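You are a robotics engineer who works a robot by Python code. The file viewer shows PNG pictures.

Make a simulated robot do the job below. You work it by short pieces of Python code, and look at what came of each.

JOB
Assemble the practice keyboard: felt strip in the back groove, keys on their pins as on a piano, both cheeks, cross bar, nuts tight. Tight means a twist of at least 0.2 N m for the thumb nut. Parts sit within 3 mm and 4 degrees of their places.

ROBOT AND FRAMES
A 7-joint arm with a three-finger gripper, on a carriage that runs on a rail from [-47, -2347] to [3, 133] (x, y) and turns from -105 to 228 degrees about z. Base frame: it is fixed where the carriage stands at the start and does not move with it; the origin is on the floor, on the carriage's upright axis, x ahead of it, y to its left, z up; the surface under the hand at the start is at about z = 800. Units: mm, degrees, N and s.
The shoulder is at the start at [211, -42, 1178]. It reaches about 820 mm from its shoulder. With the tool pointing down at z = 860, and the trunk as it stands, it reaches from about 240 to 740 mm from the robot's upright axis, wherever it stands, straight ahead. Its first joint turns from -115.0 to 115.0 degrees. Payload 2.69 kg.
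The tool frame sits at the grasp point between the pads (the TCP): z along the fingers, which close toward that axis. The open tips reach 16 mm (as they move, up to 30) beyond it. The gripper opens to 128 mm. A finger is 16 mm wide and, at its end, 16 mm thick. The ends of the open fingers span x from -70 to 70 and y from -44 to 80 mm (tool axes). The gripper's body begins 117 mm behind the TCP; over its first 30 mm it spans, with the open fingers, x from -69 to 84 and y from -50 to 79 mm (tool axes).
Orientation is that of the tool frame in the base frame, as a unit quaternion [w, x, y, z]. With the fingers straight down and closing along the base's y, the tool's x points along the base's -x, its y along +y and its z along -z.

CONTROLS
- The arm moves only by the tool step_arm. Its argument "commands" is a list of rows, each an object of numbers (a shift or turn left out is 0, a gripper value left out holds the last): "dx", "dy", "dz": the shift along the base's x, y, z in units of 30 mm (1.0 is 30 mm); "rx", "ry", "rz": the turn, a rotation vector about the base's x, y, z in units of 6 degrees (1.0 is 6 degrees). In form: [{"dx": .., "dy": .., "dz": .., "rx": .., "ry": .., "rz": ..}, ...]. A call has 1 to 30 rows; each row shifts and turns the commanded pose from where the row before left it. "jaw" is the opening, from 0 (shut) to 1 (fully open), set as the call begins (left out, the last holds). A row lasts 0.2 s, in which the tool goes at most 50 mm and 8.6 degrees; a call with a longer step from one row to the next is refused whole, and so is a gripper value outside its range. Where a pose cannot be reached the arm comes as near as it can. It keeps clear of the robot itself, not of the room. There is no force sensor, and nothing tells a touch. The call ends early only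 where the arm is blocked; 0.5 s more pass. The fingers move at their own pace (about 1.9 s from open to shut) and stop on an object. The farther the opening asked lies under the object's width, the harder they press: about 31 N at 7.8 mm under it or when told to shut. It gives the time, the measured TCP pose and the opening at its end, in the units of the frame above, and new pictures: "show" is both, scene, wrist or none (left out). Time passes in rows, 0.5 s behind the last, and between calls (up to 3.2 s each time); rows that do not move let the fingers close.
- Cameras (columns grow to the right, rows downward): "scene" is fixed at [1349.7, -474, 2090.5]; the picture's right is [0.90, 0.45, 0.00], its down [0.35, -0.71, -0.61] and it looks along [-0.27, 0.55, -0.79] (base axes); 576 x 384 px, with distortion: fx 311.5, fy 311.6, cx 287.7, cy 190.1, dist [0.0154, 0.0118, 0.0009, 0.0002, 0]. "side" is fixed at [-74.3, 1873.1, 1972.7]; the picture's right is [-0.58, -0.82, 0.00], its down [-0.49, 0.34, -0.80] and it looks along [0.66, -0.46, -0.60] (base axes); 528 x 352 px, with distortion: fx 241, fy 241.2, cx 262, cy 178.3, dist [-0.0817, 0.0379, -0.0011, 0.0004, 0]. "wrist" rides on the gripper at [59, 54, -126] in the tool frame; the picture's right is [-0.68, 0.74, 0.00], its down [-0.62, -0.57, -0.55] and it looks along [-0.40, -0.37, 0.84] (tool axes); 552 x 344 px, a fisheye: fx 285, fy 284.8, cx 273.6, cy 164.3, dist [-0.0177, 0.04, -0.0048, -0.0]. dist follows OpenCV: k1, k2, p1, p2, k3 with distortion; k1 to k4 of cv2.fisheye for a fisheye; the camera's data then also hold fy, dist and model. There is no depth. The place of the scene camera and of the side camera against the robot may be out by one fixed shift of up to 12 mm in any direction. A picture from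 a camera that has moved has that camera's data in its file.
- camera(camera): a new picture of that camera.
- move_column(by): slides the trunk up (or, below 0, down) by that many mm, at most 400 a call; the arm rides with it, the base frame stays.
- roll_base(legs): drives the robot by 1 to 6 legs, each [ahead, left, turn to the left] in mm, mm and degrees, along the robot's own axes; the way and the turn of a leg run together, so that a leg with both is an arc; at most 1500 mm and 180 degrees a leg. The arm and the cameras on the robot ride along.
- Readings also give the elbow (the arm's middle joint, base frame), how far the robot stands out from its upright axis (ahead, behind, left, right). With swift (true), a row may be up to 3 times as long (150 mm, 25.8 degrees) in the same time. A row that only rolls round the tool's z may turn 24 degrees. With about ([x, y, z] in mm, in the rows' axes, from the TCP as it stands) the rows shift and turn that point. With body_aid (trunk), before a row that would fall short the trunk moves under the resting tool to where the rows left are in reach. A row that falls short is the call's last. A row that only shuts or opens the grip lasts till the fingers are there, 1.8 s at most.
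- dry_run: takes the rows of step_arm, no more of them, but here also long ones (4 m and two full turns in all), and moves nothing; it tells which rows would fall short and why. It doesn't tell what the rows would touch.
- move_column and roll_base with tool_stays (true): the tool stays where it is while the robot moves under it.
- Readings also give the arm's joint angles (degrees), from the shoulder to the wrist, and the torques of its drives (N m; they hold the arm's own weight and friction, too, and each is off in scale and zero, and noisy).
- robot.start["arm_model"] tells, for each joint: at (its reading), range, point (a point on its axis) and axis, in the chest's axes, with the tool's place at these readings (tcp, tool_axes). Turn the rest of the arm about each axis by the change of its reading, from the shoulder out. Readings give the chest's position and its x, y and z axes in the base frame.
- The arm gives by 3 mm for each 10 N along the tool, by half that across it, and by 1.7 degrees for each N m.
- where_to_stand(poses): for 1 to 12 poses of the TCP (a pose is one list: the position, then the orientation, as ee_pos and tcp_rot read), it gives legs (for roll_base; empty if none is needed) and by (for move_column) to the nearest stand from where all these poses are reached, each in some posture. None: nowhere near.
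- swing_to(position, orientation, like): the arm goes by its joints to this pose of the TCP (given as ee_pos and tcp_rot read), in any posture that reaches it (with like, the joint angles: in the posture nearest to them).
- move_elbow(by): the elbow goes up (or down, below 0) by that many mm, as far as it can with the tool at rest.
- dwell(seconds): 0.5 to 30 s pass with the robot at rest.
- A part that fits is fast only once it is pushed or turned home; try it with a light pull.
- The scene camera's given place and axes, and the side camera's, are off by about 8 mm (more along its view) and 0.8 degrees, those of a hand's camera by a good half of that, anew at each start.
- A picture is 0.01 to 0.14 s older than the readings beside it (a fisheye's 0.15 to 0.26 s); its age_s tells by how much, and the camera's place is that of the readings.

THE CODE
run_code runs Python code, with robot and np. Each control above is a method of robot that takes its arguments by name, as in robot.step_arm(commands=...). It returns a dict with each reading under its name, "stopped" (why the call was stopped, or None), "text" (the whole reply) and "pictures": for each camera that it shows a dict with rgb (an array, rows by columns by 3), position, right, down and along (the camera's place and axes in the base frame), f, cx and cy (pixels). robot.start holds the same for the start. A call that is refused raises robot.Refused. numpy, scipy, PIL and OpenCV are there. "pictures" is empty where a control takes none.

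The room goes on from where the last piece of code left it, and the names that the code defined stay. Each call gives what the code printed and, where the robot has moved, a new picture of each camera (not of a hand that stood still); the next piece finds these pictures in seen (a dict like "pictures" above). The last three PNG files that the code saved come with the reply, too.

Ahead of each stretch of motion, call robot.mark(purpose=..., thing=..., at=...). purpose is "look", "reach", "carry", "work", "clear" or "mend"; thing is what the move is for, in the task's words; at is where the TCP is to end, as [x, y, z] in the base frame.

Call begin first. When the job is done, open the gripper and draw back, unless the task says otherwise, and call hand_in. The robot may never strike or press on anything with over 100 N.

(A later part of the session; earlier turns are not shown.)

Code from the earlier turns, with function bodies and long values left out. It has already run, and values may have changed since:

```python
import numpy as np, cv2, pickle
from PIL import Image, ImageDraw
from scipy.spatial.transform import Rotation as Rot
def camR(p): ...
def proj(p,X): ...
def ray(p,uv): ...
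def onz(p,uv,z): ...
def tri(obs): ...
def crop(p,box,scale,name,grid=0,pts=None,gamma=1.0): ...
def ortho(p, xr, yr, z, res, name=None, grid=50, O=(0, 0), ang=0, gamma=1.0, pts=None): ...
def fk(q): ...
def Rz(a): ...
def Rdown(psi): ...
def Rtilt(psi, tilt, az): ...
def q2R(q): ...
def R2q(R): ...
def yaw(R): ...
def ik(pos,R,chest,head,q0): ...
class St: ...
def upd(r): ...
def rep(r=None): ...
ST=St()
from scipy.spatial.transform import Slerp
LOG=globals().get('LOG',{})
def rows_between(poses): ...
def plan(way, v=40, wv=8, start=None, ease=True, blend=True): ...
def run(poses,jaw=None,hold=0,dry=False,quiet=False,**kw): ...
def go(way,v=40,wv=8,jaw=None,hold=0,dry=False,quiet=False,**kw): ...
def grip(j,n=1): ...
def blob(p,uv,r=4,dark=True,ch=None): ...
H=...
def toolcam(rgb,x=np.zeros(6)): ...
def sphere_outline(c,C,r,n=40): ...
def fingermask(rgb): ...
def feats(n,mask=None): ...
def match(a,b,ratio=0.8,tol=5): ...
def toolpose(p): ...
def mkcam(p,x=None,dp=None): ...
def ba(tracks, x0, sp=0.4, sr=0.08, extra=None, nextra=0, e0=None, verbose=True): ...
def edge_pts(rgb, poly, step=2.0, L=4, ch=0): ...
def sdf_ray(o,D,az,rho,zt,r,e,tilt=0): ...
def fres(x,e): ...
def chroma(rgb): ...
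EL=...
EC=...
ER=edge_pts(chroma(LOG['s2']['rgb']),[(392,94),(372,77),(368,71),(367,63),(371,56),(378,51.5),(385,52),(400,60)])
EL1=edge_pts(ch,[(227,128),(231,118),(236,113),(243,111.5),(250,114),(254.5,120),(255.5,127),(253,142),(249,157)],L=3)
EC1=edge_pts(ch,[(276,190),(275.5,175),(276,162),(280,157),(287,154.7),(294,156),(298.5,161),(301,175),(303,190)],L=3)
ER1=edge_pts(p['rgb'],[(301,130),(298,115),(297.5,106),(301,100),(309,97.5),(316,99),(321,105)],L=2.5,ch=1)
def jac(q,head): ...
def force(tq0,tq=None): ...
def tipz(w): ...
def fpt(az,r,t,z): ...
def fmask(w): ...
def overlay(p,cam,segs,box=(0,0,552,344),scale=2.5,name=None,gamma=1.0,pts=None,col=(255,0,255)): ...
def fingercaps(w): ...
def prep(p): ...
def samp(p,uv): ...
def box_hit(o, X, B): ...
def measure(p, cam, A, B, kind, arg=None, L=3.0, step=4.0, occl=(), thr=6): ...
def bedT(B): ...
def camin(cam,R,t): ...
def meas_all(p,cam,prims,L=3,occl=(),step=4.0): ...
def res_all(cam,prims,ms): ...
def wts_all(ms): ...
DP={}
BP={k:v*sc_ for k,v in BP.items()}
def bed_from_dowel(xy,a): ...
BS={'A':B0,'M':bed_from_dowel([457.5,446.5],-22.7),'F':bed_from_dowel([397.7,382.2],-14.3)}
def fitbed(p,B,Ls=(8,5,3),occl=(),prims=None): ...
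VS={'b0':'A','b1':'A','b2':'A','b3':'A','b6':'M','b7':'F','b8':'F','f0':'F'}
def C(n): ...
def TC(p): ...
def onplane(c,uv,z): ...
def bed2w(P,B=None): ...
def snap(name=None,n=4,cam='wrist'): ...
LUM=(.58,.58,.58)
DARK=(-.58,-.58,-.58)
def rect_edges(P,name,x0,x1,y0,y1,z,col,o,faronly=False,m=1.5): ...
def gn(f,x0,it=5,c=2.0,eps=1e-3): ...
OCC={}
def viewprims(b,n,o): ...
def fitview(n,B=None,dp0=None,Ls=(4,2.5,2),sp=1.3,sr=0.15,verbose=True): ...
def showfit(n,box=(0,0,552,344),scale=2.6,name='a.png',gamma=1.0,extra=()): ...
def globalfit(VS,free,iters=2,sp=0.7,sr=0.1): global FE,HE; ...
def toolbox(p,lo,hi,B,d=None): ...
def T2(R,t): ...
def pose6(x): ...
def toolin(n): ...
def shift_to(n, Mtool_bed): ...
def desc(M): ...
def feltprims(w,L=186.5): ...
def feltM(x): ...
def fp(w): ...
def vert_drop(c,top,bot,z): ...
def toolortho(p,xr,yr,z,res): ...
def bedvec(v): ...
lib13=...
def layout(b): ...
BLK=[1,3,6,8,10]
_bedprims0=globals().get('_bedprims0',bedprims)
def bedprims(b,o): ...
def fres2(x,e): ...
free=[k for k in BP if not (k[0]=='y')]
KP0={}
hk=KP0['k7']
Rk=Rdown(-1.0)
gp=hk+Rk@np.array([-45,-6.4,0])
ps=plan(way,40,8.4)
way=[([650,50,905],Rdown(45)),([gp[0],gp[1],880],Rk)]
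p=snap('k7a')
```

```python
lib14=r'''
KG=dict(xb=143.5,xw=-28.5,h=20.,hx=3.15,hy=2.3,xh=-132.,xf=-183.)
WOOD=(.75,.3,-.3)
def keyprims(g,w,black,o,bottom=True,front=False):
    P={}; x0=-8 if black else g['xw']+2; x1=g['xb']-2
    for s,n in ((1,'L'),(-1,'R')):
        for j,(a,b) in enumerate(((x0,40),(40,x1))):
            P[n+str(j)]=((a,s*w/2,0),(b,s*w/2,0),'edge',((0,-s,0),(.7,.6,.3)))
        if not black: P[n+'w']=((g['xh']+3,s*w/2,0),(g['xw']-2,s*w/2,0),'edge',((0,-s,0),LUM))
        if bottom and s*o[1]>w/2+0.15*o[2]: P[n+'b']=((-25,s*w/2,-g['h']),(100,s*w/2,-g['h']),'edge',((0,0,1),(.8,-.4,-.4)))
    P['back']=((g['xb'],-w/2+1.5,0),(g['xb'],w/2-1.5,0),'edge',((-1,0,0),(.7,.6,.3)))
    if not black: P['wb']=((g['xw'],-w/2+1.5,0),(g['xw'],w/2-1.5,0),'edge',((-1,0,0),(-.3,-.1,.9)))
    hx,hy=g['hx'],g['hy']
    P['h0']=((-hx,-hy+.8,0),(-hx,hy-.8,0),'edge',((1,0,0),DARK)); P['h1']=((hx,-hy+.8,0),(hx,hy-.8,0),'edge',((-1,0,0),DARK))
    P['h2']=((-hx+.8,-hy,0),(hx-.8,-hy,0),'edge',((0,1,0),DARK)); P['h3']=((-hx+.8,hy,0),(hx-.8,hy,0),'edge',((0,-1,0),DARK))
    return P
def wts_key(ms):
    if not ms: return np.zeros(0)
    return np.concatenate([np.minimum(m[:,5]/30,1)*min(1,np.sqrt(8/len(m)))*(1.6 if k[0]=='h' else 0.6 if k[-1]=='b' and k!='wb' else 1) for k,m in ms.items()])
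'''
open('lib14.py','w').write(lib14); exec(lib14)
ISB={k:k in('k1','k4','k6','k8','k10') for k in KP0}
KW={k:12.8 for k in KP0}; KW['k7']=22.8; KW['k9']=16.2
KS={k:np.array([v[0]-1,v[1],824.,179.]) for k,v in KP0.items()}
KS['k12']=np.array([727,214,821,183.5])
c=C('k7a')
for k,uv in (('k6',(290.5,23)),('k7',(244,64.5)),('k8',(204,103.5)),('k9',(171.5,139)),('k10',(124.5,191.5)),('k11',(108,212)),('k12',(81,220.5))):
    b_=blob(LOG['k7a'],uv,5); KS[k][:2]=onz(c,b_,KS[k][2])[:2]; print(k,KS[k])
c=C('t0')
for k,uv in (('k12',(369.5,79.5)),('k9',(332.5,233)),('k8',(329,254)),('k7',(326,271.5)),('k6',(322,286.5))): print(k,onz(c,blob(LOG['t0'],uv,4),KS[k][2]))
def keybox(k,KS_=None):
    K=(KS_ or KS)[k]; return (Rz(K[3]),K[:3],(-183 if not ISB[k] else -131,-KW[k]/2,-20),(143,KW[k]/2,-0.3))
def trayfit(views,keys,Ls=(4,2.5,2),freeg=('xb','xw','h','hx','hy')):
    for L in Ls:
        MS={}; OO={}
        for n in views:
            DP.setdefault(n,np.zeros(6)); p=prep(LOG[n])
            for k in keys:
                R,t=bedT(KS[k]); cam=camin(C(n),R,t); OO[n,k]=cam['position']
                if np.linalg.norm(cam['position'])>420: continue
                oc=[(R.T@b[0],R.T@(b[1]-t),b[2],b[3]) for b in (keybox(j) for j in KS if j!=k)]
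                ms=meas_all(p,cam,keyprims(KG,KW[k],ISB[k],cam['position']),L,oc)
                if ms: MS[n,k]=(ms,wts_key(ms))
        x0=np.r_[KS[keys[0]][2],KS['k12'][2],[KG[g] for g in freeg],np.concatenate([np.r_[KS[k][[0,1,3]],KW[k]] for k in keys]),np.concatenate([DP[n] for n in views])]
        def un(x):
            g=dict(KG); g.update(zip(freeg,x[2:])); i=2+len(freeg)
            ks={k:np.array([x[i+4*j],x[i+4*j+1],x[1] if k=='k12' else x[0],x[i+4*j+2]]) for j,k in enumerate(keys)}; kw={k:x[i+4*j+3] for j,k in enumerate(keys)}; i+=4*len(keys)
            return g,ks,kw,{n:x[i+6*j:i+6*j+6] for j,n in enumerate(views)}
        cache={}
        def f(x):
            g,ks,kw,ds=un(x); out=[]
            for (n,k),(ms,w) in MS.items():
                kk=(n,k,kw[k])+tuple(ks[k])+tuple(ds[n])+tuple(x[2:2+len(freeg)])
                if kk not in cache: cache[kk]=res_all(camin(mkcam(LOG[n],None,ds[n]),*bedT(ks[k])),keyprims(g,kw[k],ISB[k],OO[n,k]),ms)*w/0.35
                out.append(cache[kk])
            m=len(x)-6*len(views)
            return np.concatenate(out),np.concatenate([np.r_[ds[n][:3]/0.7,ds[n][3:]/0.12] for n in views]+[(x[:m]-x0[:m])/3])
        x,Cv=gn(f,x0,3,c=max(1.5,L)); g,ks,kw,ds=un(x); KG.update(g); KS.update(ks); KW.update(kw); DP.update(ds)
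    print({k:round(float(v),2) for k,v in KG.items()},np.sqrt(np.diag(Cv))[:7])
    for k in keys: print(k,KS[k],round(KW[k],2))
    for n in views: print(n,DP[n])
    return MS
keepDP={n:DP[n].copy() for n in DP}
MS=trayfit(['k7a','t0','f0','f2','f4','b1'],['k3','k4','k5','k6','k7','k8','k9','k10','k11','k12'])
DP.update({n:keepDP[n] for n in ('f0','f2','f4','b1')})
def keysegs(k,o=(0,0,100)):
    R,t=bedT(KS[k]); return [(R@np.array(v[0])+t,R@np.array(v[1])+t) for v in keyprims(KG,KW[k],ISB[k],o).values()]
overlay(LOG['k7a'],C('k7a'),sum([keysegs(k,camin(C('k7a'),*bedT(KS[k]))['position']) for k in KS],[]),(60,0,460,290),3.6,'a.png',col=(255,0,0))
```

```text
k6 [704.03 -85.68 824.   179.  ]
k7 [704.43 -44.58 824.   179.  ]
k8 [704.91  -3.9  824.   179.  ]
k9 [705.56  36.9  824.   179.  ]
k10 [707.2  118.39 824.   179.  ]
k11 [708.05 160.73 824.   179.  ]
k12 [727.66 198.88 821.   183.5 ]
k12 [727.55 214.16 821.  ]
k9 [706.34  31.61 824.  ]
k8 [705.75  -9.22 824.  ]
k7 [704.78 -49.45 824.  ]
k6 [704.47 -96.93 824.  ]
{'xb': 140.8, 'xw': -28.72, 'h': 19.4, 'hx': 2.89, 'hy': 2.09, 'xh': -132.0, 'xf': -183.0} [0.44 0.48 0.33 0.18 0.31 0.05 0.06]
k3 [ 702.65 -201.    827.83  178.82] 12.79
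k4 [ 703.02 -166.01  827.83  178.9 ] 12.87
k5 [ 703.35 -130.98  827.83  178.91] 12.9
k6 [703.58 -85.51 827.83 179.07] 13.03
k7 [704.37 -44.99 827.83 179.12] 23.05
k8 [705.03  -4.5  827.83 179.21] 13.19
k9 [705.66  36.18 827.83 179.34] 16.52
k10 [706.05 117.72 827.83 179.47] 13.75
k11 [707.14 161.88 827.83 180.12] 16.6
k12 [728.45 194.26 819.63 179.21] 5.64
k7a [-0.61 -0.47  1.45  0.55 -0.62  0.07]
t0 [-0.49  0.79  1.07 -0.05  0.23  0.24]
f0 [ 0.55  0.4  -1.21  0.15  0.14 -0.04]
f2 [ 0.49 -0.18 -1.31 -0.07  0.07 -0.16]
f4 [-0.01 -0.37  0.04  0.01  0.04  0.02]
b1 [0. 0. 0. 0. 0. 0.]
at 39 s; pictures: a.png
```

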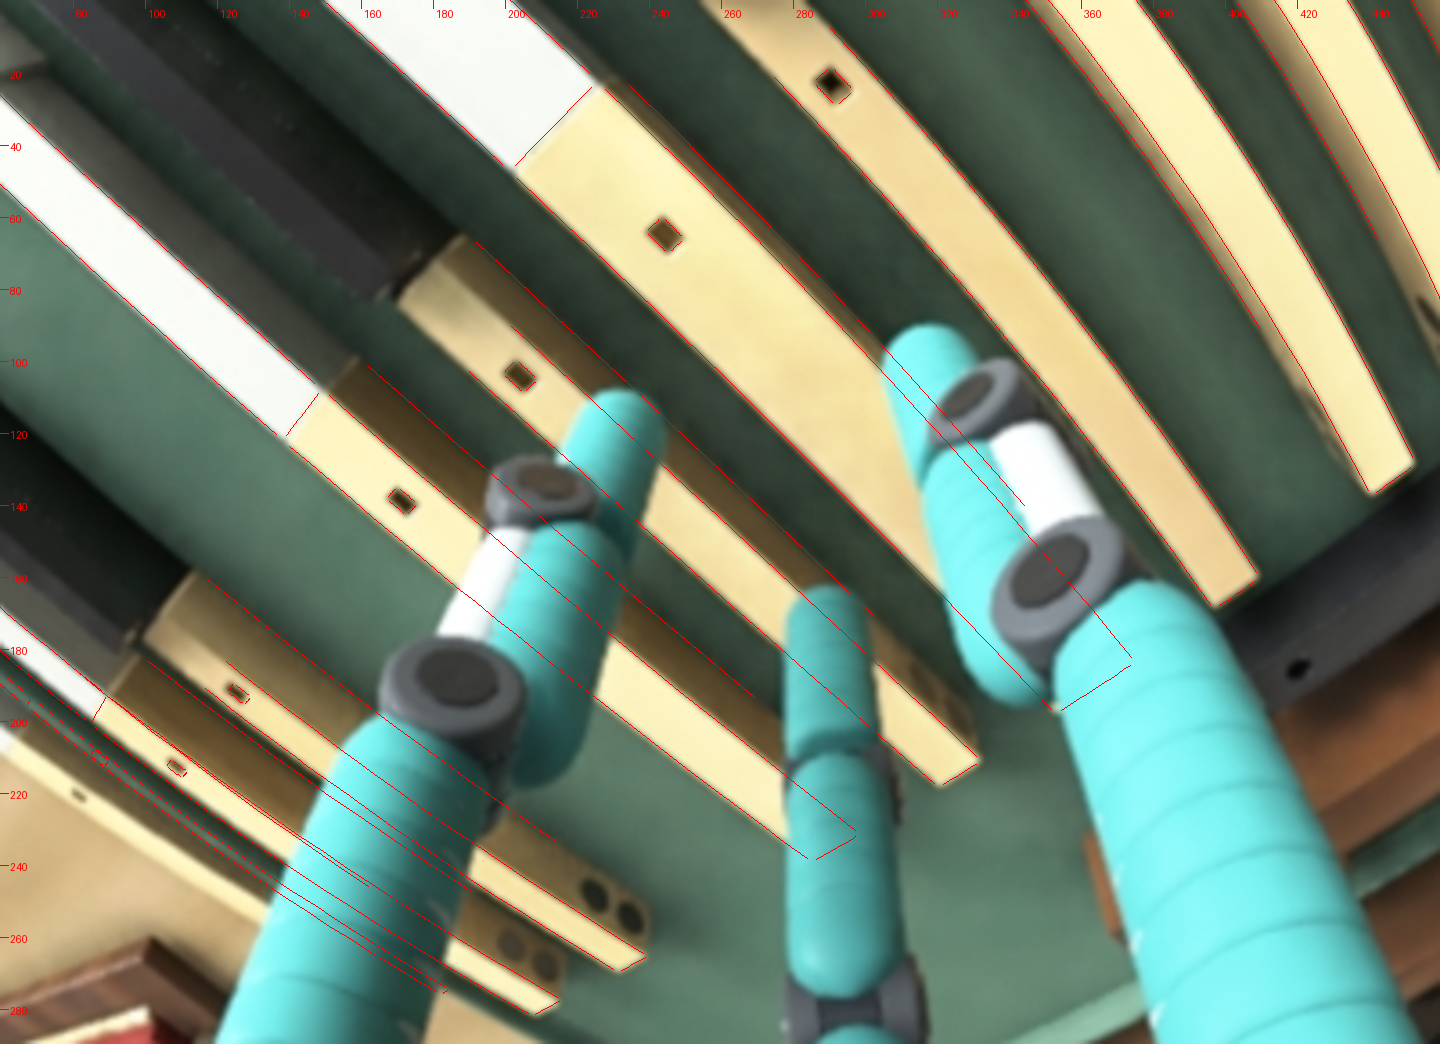

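```python
KG=dict(xb=142,xw=-28.,h=20.,hx=3.0,hy=2.2,xh=-132.,xf=-183.)
KW={k:12.9 for k in KP0}; KW['k7']=23; KW['k9']=16.3
for k,y in (('k3',-201),('k4',-166),('k5',-130.5),('k6',-85.5),('k7',-45),('k8',-5),('k9',35.3),('k10',116),('k11',157)):
    KS[k]=np.array([704.4+(y+45)*0.0157,y,827,179.1])
KS['k12']=np.array([727.7,214,821,183.7])
DP['k7a']=np.zeros(6); DP['t0']=np.zeros(6)
print('k12',tri([(C('t0'),blob(LOG['t0'],(369.5,79.5),4)),(C('f4'),blob(LOG['f4'],(41,77),3)),(C('k7a'),(81.3,220.5))]))
print('k11',tri([(C('b0'),H['k11']['b0']),(C('k7a'),(108.6,212.7))]))
MS=trayfit(['k7a','t0'],['k3','k4','k5','k6','k7','k8','k9','k10','k11','k12'],Ls=(3,2,2))
overlay(LOG['k7a'],C('k7a'),sum([keysegs(k,camin(C('k7a'),*bedT(KS[k]))['position']) for k in KS],[]),(60,0,460,290),3.6,'a.png',col=(255,0,0))
overlay(LOG['t0'],C('t0'),sum([keysegs(k,camin(C('t0'),*bedT(KS[k]))['position']) for k in KS],[]),(180,50,530,340),3.9,'b.png',col=(255,0,0))
```

```text
k12 (array([728.07, 213.68, 819.18]), [array([-0.1, -0.1]), array([-0.1,  0.1]), array([-0., -0.])])
k11 (array([708.13, 157.06, 827.18]), [array([ 0.1, -0.2]), array([-0.2, -0. ])])
{'xb': 140.73, 'xw': -28.49, 'h': 19.69, 'hx': 2.89, 'hy': 2.04, 'xh': -132.0, 'xf': -183.0} [0.68 0.72 0.39 0.19 0.36 0.05 0.05]
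k3 [ 700.55 -201.6   826.55  178.91] 12.98
k4 [ 701.28 -166.34  826.55  178.9 ] 13.01
k5 [ 702.06 -131.16  826.55  178.82] 12.95
k6 [703.49 -85.75 826.55 178.86] 13.01
k7 [704.55 -45.5  826.55 178.82] 22.86
k8 [705.36  -5.44 826.55 178.84] 13.03
k9 [706.12  34.6  826.55 178.84] 16.25
k10 [708.03 114.64 826.55 178.87] 13.18
k11 [708.6  156.17 826.55 178.79] 13.28
k12 [728.51 213.57 818.21 183.  ] 13.19
k7a [-0.08  0.08 -0.63 -0.1  -0.14 -0.11]
t0 [ 0.09 -0.06  0.64  0.14  0.11  0.13]
at 39 s; pictures: a.png, b.png
```

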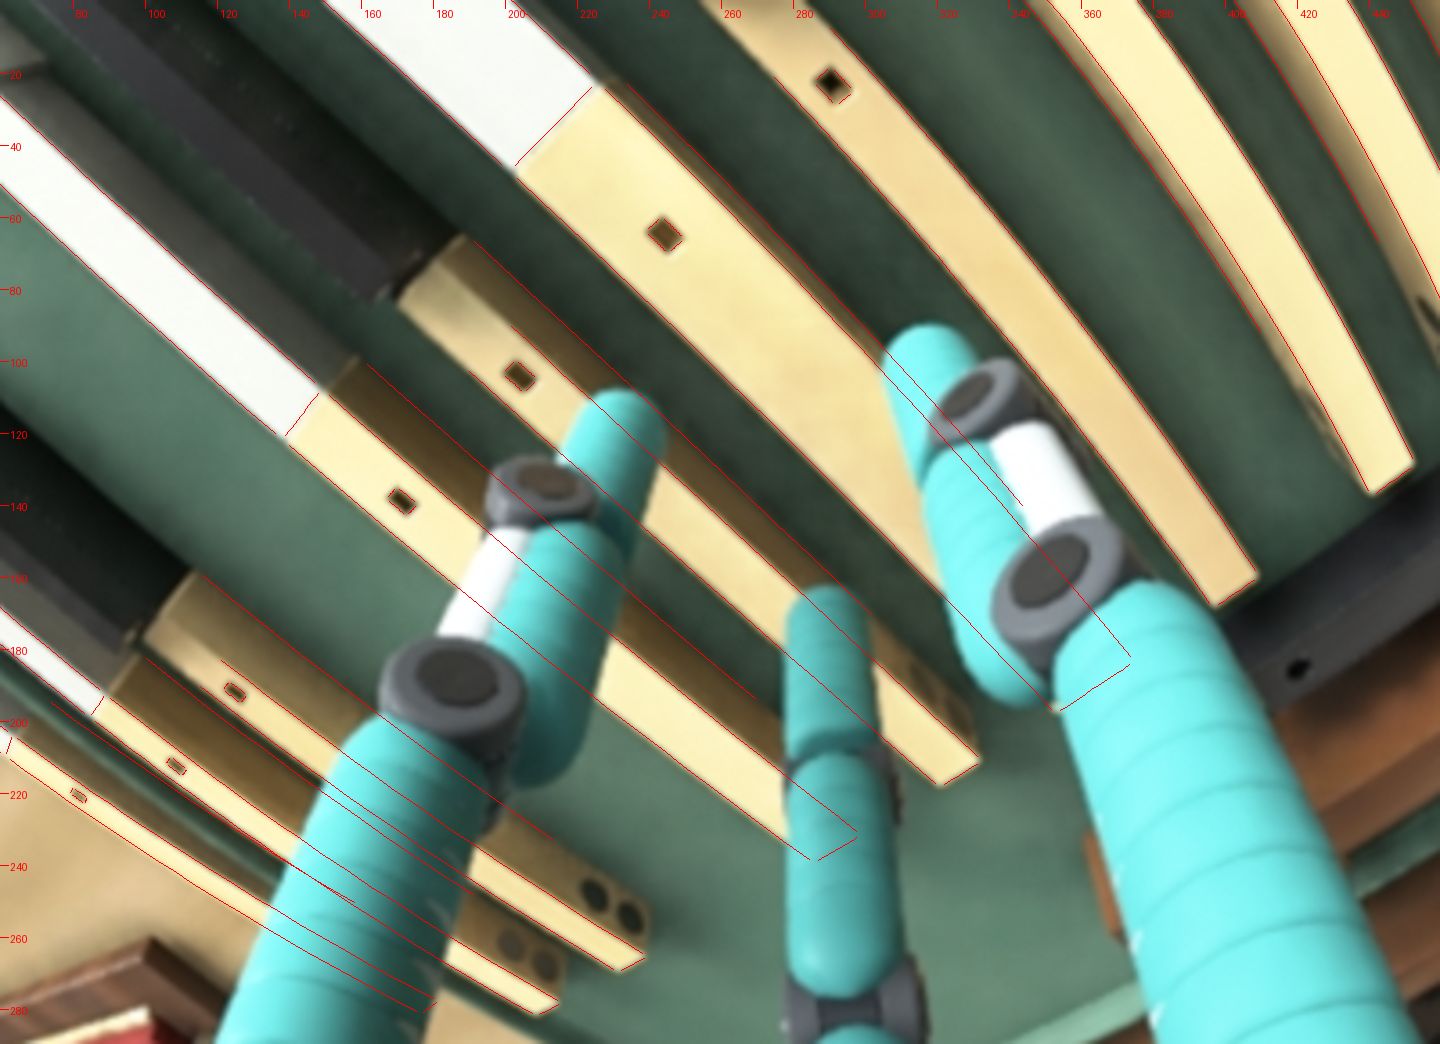

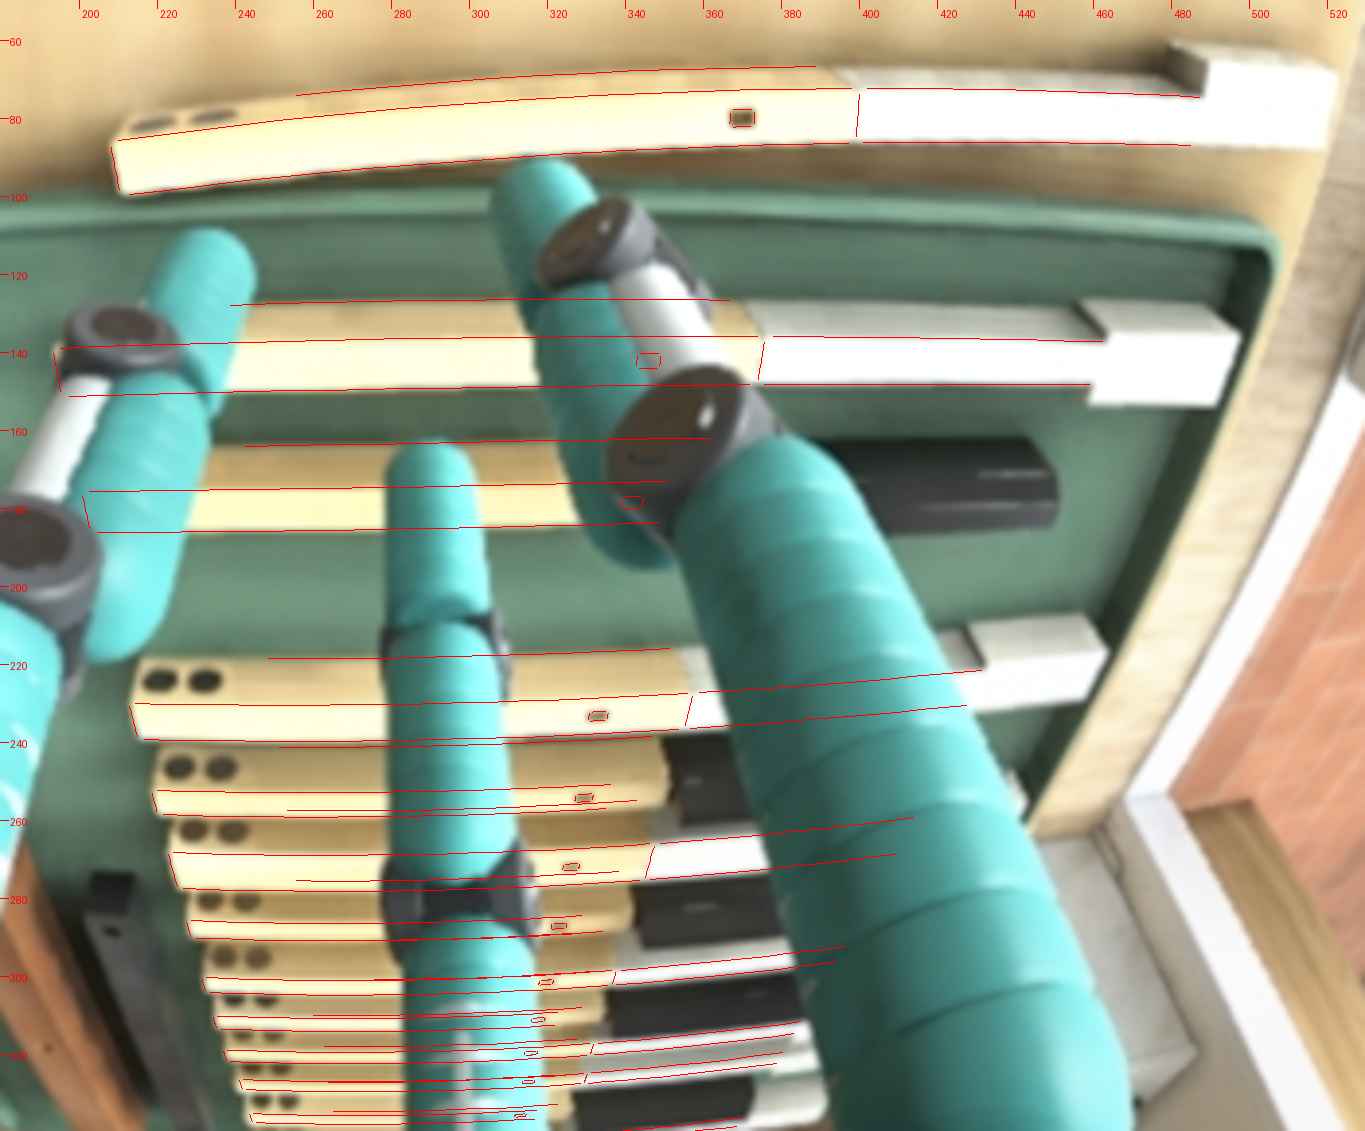

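```python
lib15=r'''
RFT=np.diag([-1.,1,-1]); TIP=31.3
INTRAY=globals().get('INTRAY',set(KS))
def KM(K): R,t=bedT(K); return T2(R,t)
def toolM(n): c=C(n); return T2(c['RT'],c['T'])
def fit_tray(n,target=None,Ls=(4,2.5,2),skip=(),verbose=True):
    p=prep(LOG[n]); d=np.zeros(6); K=KS[target].copy() if target else None
    for L in Ls:
        MS={}; cw=mkcam(p,None,d)
        for k in INTRAY:
            if k in skip: continue
            Kk=K if k==target else KS[k]; R,t=bedT(Kk); cam=camin(cw,R,t)
            if np.linalg.norm(cam['position'])>290: continue
            oc=[(R.T@b[0],R.T@(b[1]-t),b[2],b[3]) for b in (keybox(j) for j in INTRAY if j!=k)]
            pr=keyprims(KG,KW[k],ISB[k],cam['position']); ms=meas_all(p,cam,pr,L,oc)
            if ms: MS[k]=(ms,wts_key(ms)*(1 if k==target else 0.6),pr)
        def f(x):
            cw=mkcam(p,None,x[:6]); out=[]
            for k,(ms,w,pr) in MS.items():
                Kk=np.array([x[6],x[7],KS[k][2],x[8]]) if k==target else KS[k]
                out.append(res_all(camin(cw,*bedT(Kk)),pr,ms)*w/0.35)
            return np.concatenate(out),np.r_[x[:2]/1.5,x[2]/0.8,x[3:6]/0.15,(x[6:]-(KS[target][[0,1,3]] if target else 0))/2]
        x,Cv=gn(f,np.r_[d,K[[0,1,3]] if target else np.zeros(3)],4,c=max(1.5,L)); d=x[:6]
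        if target: K[[0,1,3]]=x[6:]
    DP[n]=d; p['MS']=MS; e=f(x)[0]*0.35
    if verbose: print(n,'dp',d,'sdz %.2f'%np.sqrt(Cv[2,2]),'mad %.2f'%np.median(np.abs(e)),len(e),list(MS),'moved',(K-KS[target]) if target else '', {k:len(v) for k,v in MS[target][0].items()} if target in MS else '')
    if target: KS[target]=K
    return d
def show_tray(n,box=(100,0,460,260),scale=3.6,name='a.png'):
    segs=sum([keysegs(k,camin(C(n),*bedT(KS[k]))['position']) for k in LOG[n]['MS']],[])
    return overlay(LOG[n],C(n),segs,box,scale,name,col=(255,0,0))
def rho_of(w): return (w-0.3+16)/1.5
def grip_M(k,X=45,g=8.5): return T2(RFT,[X,rho_of(KW[k])/4,TIP-g])
def rel_target(Mseen,Mwant):
    return ST.p+(Mwant[:3,3]-Mseen[:3,3]), Mwant[:3,:3]@Mseen[:3,:3].T@ST.R
'''
open('lib15.py','w').write(lib15); exec(lib15)
KS['k0']=np.array([698.2,-327,826.55,178.85]); KS['k1']=np.array([699,-285,826.55,178.85]); KS['k2']=np.array([699.9,-241,826.55,178.85])
for k in ('k0','k1','k2','k3','k4','k5','k6','k8','k10','k11','k12'): KW[k]=13.0
KS['k3'][0]=701.6; KS['k4'][0]=702.3; KS['k5'][0]=702.9
fit_tray('k7a','k7')
Mw=KM(KS['k7'])@np.linalg.inv(grip_M('k7')); pt,Rt=rel_target(toolM('k7a'),Mw); print(pt-ST.p)
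go([(pt+[0,0,14],Rt),(pt,Rt)],v=12,hold=1)
tqf=ST.tq.copy()
snap('k7b'); fit_tray('k7b','k7'); M=np.linalg.inv(toolM('k7b'))@KM(KS['k7']); print(desc(M@T2(RFT,[0,0,0])))
show_tray('k7b')
```

```text
k7a dp [-0.11 -0.09 -0.83  0.04 -0.18 -0.1 ] sdz 0.07 mad 0.03 753 ['k10', 'k4', 'k5', 'k3', 'k2', 'k8', 'k6', 'k7', 'k9'] moved [ 0.02 -0.07  0.    0.05] {'L0': 25, 'L1': 1, 'Lw': 6, 'Lb': 22, 'R0': 24, 'R1': 15, 'Rw': 15, 'wb': 7, 'h0': 1, 'h1': 1, 'h2': 1, 'h3': 1}
[ -1.83  -1.42 -31.63]
t 40.5 p [660.6, -39.5, 848.5] yaw 359.08 z-axis [-0.11  0.12] w 44.6 stop None
   q [17.7, 38.5, 66.2, 45.2, -23.1, 81.2, 130.6] tq [-1.57, 1.97, -18.72, -6.24, -0.01, -0.24, -0.1] base [2.4, 130.3, 29.0] chest z 1097.1
   err [ 2.33 -0.28 -0.57] [ 0.13 -0.15  0.19]
k7b dp [-1.04  0.3   0.13  0.06 -0.07 -0.01] sdz 0.06 mad 0.04 765 ['k10', 'k4', 'k5', 'k3', 'k2', 'k8', 'k6', 'k7', 'k9'] moved [-0.    0.04  0.    0.  ] {'L0': 29, 'L1': 3, 'Lw': 8, 'Lb': 21, 'R0': 22, 'R1': 14, 'Rw': 19, 'wb': 8, 'h0': 1, 'h1': 1, 'h2': 1, 'h3': 1}
xyz [44.35  6.37 22.37] yaw 0.24 pitch -0.14 roll -0.14
at 41 s; pictures: scene, wrist, side, a.png
```

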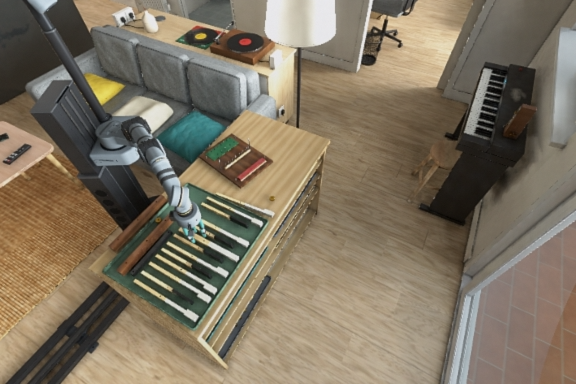

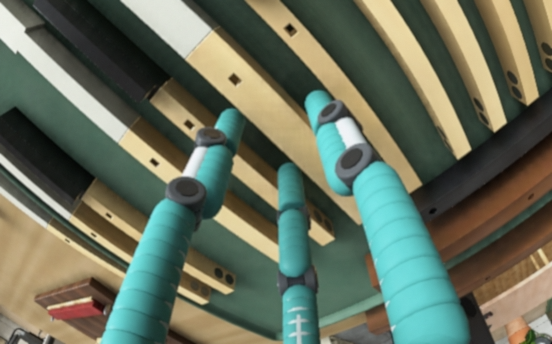

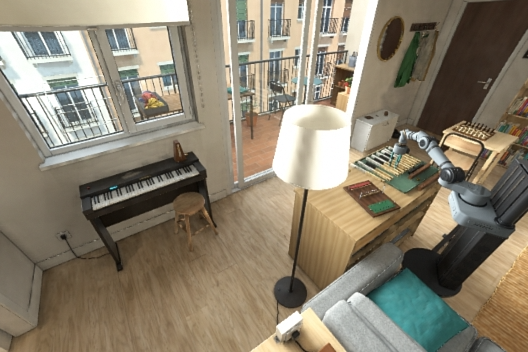

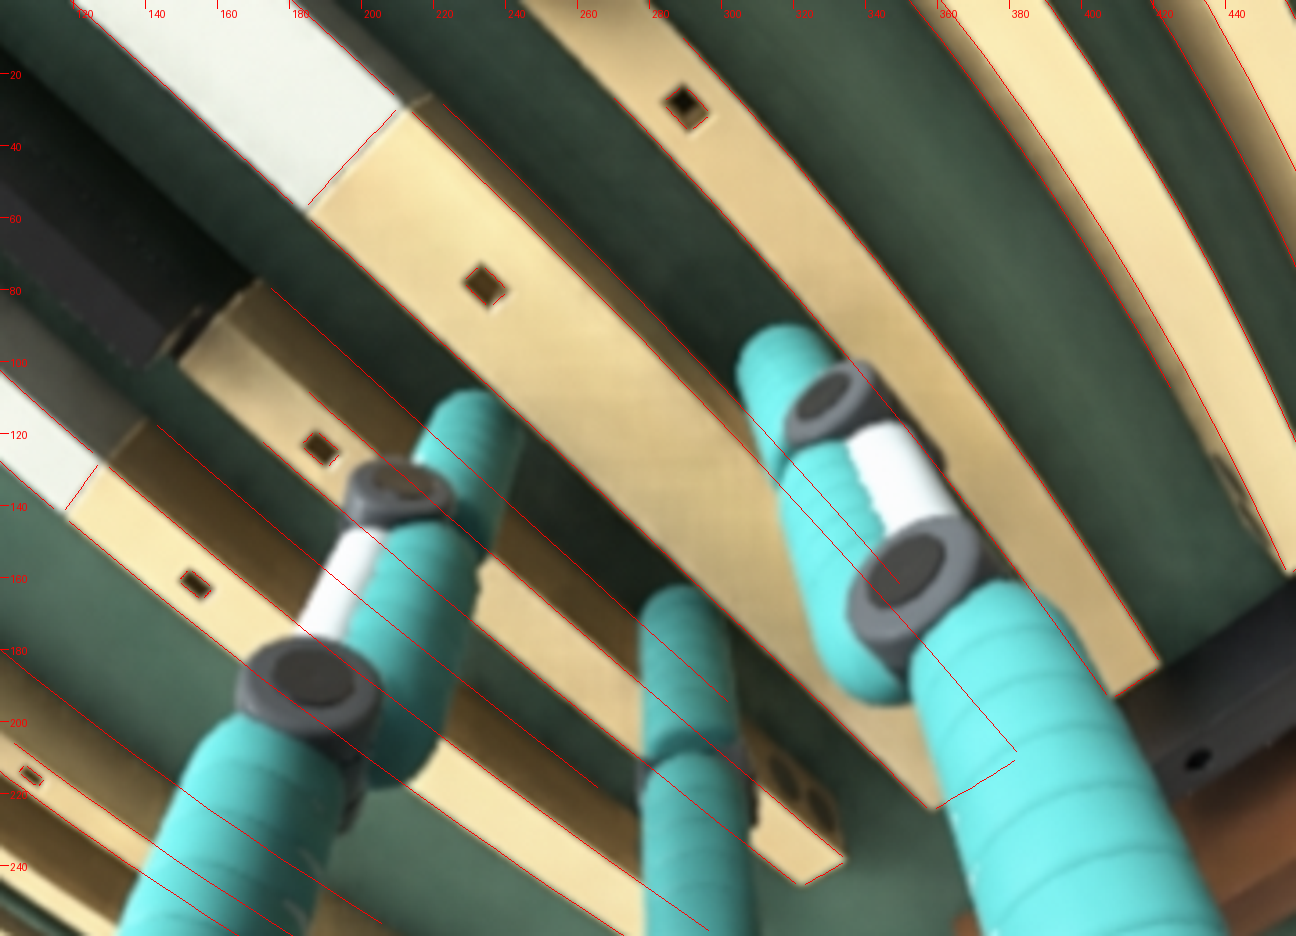

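```python
lib16=r'''
def Mh(x):  # key in tool frame from 6 numbers
    R,t=pose6(x); return T2(R@RFT,t)
def xh_of(M):
    e=Rot.from_matrix(M[:3,:3]@RFT).as_euler('ZYX',degrees=True); return np.r_[M[:3,3],e[2],e[1],e[0]]
def fit_hand(n,k,x0,sig,Ls=(3,2),verbose=True,bottom=False):
    p=prep(LOG[n]); c=TC(p); x=np.array(x0,float)
    for L in Ls:
        M=Mh(x); cam=camin(c,M[:3,:3],M[:3,3]); pr=keyprims(KG,KW[k],ISB[k],cam['position'],bottom); ms=meas_all(p,cam,pr,L); w=wts_key(ms)
        def f(x): M=Mh(x); return res_all(camin(c,M[:3,:3],M[:3,3]),pr,ms)*w/0.3,(x-x0)/np.array(sig)
        x,Cv=gn(f,x,4,c=1.5)
    p['hms']=ms; p['hpr']=pr; p['xh']=x
    if verbose: print(n,'in hand',x,'sd',np.sqrt(np.diag(Cv)),'mad %.2f'%np.median(np.abs(f(x)[0]*.3)),{a:len(v) for a,v in ms.items()})
    return x
def handsegs(n,Mto):
    p=LOG[n]; M=Mto@Mh(p['xh'])
    return [(M[:3,:3]@np.array(v[0])+M[:3,3],M[:3,:3]@np.array(v[1])+M[:3,3],(255,0,0)) for v in p['hpr'].values()]
'''
open('lib16.py','w').write(lib16); exec(lib16)
grip(26/128); print(force(tqf))
snap('k7c'); fit_tray('k7c','k7'); xg=xh_of(np.linalg.inv(toolM('k7c'))@KM(KS['k7'])); print(xg)
x1=fit_hand('k7c','k7',xg,[1,1,.15,.15,.15,.3])
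x1=fit_hand('k7c','k7',xg,[1,1,1,1,1,.3])
```

```text
t 41.5 p [660.6, -39.4, 848.1] yaw 359.08 z-axis [-0.11  0.12] w 34.5 stop None
   q [17.7, 38.6, 66.2, 45.2, -23.1, 81.2, 130.7] tq [-1.39, 1.45, -19.14, -6.58, -0.05, -0.18, -0.14] base [2.4, 130.3, 29.0] chest z 1097.1
[-0.16  0.07  1.23]
k7c dp [-0.98  0.38  0.2   0.02 -0.12 -0.02] sdz 0.06 mad 0.04 791 ['k10', 'k4', 'k5', 'k3', 'k2', 'k8', 'k6', 'k7', 'k9'] moved [0.08 0.64 0.   0.31] {'L0': 28, 'Lw': 8, 'Lb': 24, 'R0': 21, 'R1': 6, 'Rw': 19, 'wb': 8, 'h0': 1, 'h1': 1, 'h2': 1, 'h3': 1}
[44.37  5.76 22.18 -0.09 -0.18 -0.09]
k7c in hand [44.36  5.73 22.26 -0.17 -0.21 -0.09] sd [0.06 0.05 0.14 0.14 0.14 0.07] mad 0.06 {'L0': 28, 'Lw': 8, 'R0': 21, 'R1': 6, 'Rw': 19, 'wb': 8, 'h0': 1, 'h1': 1, 'h2': 1, 'h3': 1}
k7c in hand [44.36  5.7  22.31 -0.7  -0.24 -0.09] sd [0.07 0.15 0.48 0.61 0.47 0.17] mad 0.05 {'L0': 28, 'Lw': 8, 'R0': 21, 'R1': 6, 'Rw': 19, 'wb': 8, 'h0': 1, 'h1': 1, 'h2': 1, 'h3': 1}
at 42 s; pictures: scene, wrist, side
```

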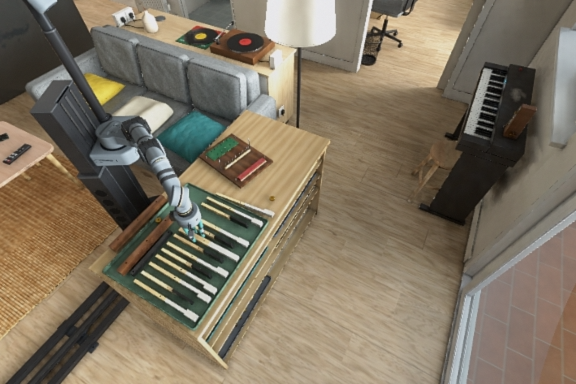

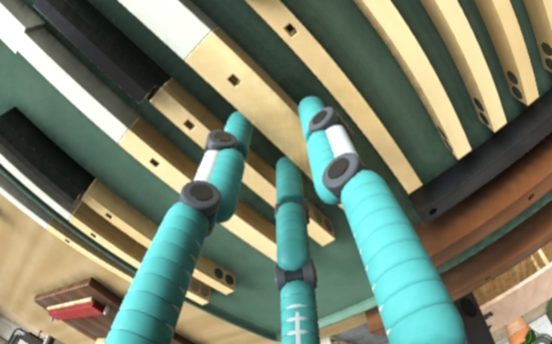

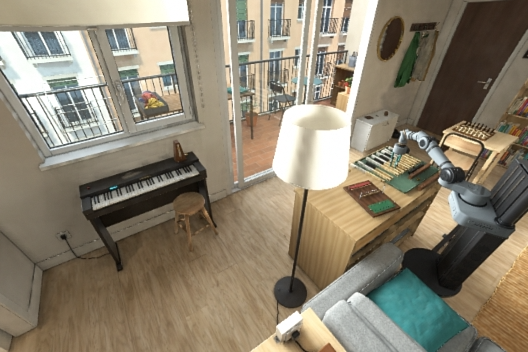

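```python
cam=camin(C('f4'),*bedT(BS['F']))
for uv in ((448.5,11),(459.8,32),(469.5,53),(477.5,72.5),(484.7,90.3)):
    r_=ray(cam,uv); t=-cam['position'][0]/r_[0]; print(cam['position']+t*r_)
lib17=r'''
def BM(): return KM(BS['F'])
def keyM_bed(i,Z,pitch=0,dX=0,dY=0,dyaw=0):
    # key whose underside at the balance hole is at height Z; pitch>0 lowers the front
    R=Rz(dyaw)@Rot.from_euler('y',-pitch,degrees=True).as_matrix()
    return T2(R,np.array([dX,layout(BP)[i]+dY,Z])+R@[0,0,20.])
def clearance(poses,pts_tool):
    R,t=bedT(BS['F']); best=(1e9,None)
    P=[]
    for (p0,R0),(p1,R1) in zip(poses[:-1],poses[1:]):
        sl=Slerp([0,1],Rot.from_matrix([R0,R1]))
        for s in (0,.25,.5,.75): P.append((p0+(p1-p0)*s,sl(s).as_matrix()))
    for i,(p,Rt) in enumerate(P):
        X=(pts_tool@Rt.T+p-t)@R
        for sy in (-1,1):
            d=np.hypot(np.maximum(np.hypot(X[:,0]-BP['sx'],X[:,1]-sy*BP['sy'])-3.5,0),np.maximum(X[:,2]-74,0)).min()
            if d<best[0]: best=(round(d,1),i/4,sy)
    return best
def keypts(xh):
    M=Mh(xh); X=np.array([(x,y,-20) for x in np.arange(-183,142,3.) for y in (-12,12)]); return X@M[:3,:3].T+M[:3,3]
def carry_path(ph,Rh,via_z=944):
    p0=ST.p; y0=yaw(ST.R); y0=y0-360 if y0>270 else y0; y1=yaw(Rh)
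    a=p0+[0,0,32]; b=np.array([ph[0]+10,min(ph[1]-130,265),via_z]); f=lambda s:Rdown(y0+(y1-y0)*s)
    m=a+(b-a)*0.3; m[0]-=12; m[2]=max(a[2]+10,915)
    return [(a,ST.R),(m,f(.22)),(b,f(.78)),(np.r_[ph[:2]+[0,-20],via_z-2],f(.99)),(np.r_[ph[:2],ph[2]+18],Rh),(ph,Rh)]
'''
open('lib17.py','w').write(lib17); exec(lib17)
XH={'k7':LOG['k7c']['xh']}; XH['k7']=fit_hand('k7c','k7',xg,[1,1,.15,.15,.15,.3],verbose=False)
Mt=BM()@keyM_bed(12,48)@np.linalg.inv(Mh(XH['k7'])); ph,Rh=Mt[:3,3],Mt[:3,:3]; print(ph,yaw(Rh))
ps=plan(carry_path(ph,Rh),42,8.4); print(len(ps),clearance(ps,keypts(XH['k7']))); run(ps,dry=True)
```

```text
[  0.   -37.06  42.15]
[  0.   -23.82  42.39]
[ 0.   -9.66 41.85]
[ 0.    4.55 41.02]
[ 0.   18.26 40.94]
[579.73 357.81 903.75] 166.11976484700827
24 (np.float64(0.8), 21.5, -1)
23 rows: every row is in reach
at 42 s; pictures: scene, wrist, side
```

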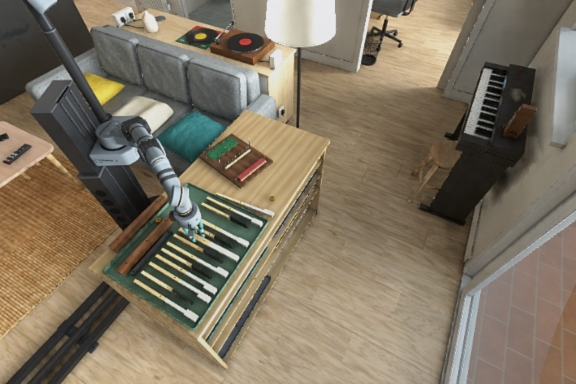

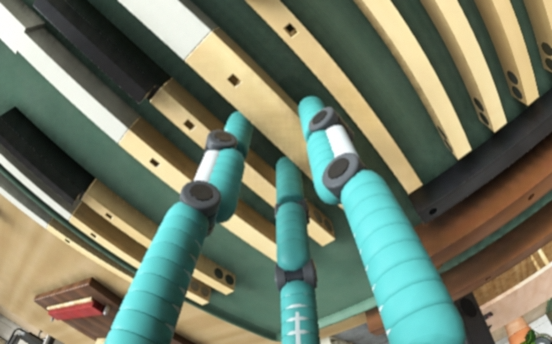

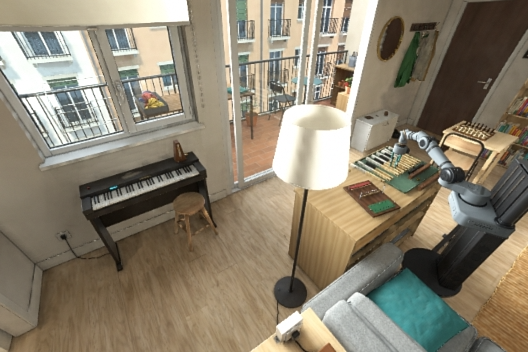

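```python
lib18=r'''
def plan(way,v=40,wv=8,start=None,ease=True):
    p0,R0=start if start is not None else (ST.p,ST.R)
    Ps=[np.array(p0,float)]; Rs=[R0]; V=[]
    for w in way:
        Ps.append(np.array(w[0],float)); Rs.append(Rs[-1] if w[1] is None else w[1]); V.append(w[2] if len(w)>2 else v)
    L=[max(np.linalg.norm(b-a)/vv,np.degrees(Rot.from_matrix(Rb@Ra.T).magnitude())/wv,1e-4) for a,b,Ra,Rb,vv in zip(Ps[:-1],Ps[1:],Rs[:-1],Rs[1:],V)]
    T=np.r_[0,np.cumsum(L)]; tot=T[-1]
    if ease and tot>1.5:
        n=int(np.ceil(tot+1.2)); wts=np.ones(n); wts[0]=.55; wts[-1]=.35
        if n>3: wts[-2]=.8
        while tot/wts.sum()>1.0: wts=np.insert(wts,1,1.0)
    else: wts=np.ones(max(1,int(np.ceil(tot))))
    ts=np.r_[0,np.cumsum(wts)]/wts.sum()*tot; ts[-1]=tot; ts=np.minimum(ts,tot)
    sl=Slerp(T,Rot.from_matrix(Rs)); Ps=np.array(Ps)
    return [(np.array([np.interp(t,T,Ps[:,k]) for k in range(3)]),sl(t).as_matrix()) for t in ts]
def carry_path(ph,Rh,via_z=944):
    p0=ST.p; y0=yaw(ST.R); y0=y0-360 if y0>270 else y0; y1=yaw(Rh)
    a=p0+[0,0,34]; b=np.array([ph[0]+5,min(ph[1]-110,275),via_z]); f=lambda s:Rdown(y0+(y1-y0)*s)
    m=a+(b-a)*0.3; m[0]-=12; m[2]=max(a[2]+10,915)
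    return [(a,ST.R,20),(m,f(.22)),(b,f(.8)),(np.r_[ph[:2]+[-2,-6],via_z],Rh),(np.r_[ph[:2],via_z-12],Rh,12),(ph,Rh,16)]
'''
open('lib18.py','w').write(lib18); exec(lib18)
ps=plan(carry_path(ph,Rh),42,8.4); print(len(ps),clearance(ps,keypts(XH['k7'])))
robot.mark(purpose='carry',thing='key top C',at=(ph-[0,0,34]).tolist())
run(ps,hold=1)
p=snap('k7d')
x=fit_hand('k7d','k7',XH['k7'],[.3,.3,.5,.5,1.5,.1])
def keyocc(n,k,xh,d=None):
    c=mkcam(LOG[n],None,d); M=np.linalg.inv(BM())@T2(c['RT'],c['T'])@Mh(xh)
    return (M[:3,:3],M[:3,3],(-185,-KW[k]/2-2,-21),(143,KW[k]/2+2,1 if not ISB[k] else 1))
FELT=(np.eye(3),np.zeros(3),(97.5,-96,0),(124,96,14.5))
OCC['k7d']=[keyocc('k7d','k7',x),FELT]
fitview('k7d'); print(desc(toolin('k7d')@Mh(x)))
showfit('k7d',extra=handsegs('k7d',toolin('k7d')))
```

```text
27 (np.float64(8.2), 16.0, -1)
t 47.4 p [580.2, 358.8, 903.8] yaw 166.45 z-axis [-0.3   0.38] w 34.5 stop None
   q [-10.0, 25.6, 39.4, 87.6, -16.3, 62.3, 10.2] tq [-1.37, 1.83, -16.3, -6.04, 0.05, -0.22, -0.16] base [2.4, 130.3, 29.0] chest z 1097.1
   err [0.47 0.99 0.05] [0.5  0.06 0.33]
k7d in hand [43.68  5.78 22.59 -0.14 -0.36 -0.11] sd [0.05 0.13 0.33 0.47 0.28 0.1 ] mad 0.04 {'L0': 1, 'R0': 21, 'R1': 7, 'Rw': 20, 'wb': 8, 'h0': 1, 'h1': 1, 'h2': 1, 'h3': 1}
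k7d dp [ 0.43  0.64  1.3   0.08  0.04 -0.4 ] sd [0.14 0.23 0.24] n 190 mad 0.22
xyz [  0.81 -80.01  69.98] yaw -0.13 pitch 0.09 roll 0.51
at 47 s; pictures: scene, wrist, side, a.png
```

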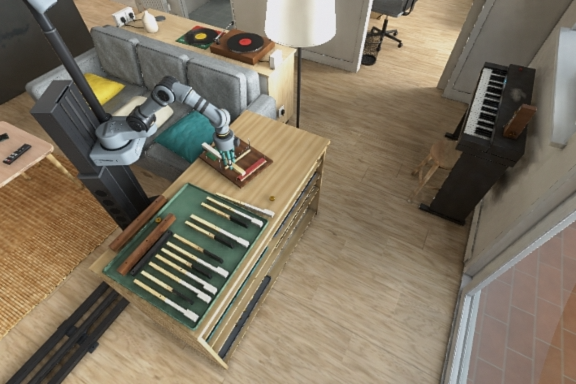

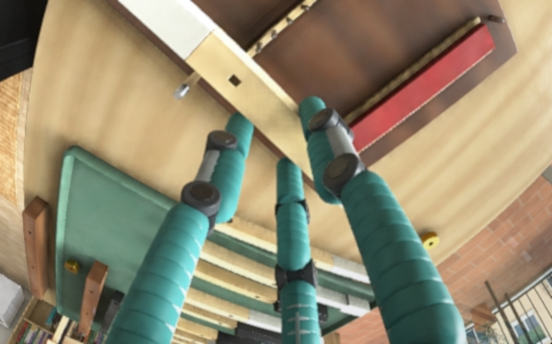

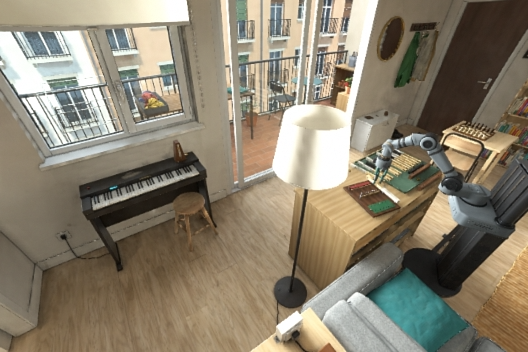

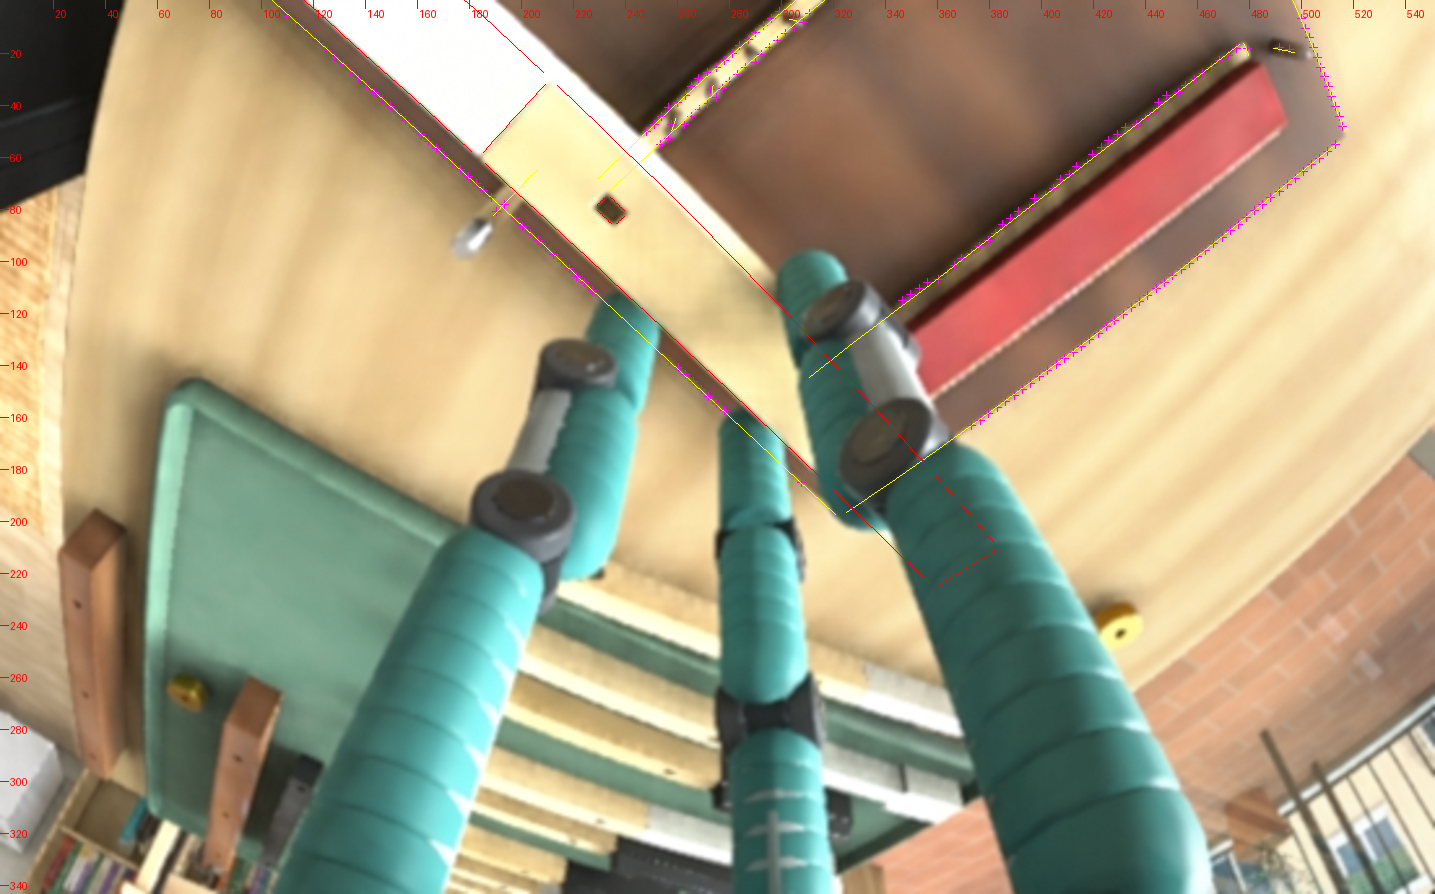

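```python
p=LOG['k7d']; cam=camin(C('k7d'),*bedT(BS['F'])); print(cam['position'])
ys=layout(BP)
tops=np.array([(0,y,40.5) for y in ys]); feet=np.array([(0,y,BP['hr']) for y in ys])
segs=[(a,b,(0,255,255)) for a,b in zip(tops,feet)]+[((BP['sx'],-BP['sy'],0),(BP['sx'],-BP['sy'],72),(0,255,255))]
overlay(p,cam,segs+handsegs('k7d',toolin('k7d')),(165,0,325,110),9,'a.png',gamma=1.5)
crop(p,(165,0,325,110),9,'b.png',10,gamma=1.5)
ims=[crop(LOG[n],(215,60,255,100),14,None,10,gamma=1.0) for n in ('k7c','k7d')]
Image.fromarray(np.hstack([np.array(i) for i in ims])).save('c.png')
```

```text
[-15.57 -33.97 220.16]
at 47 s; pictures: a.png, b.png, c.png
```

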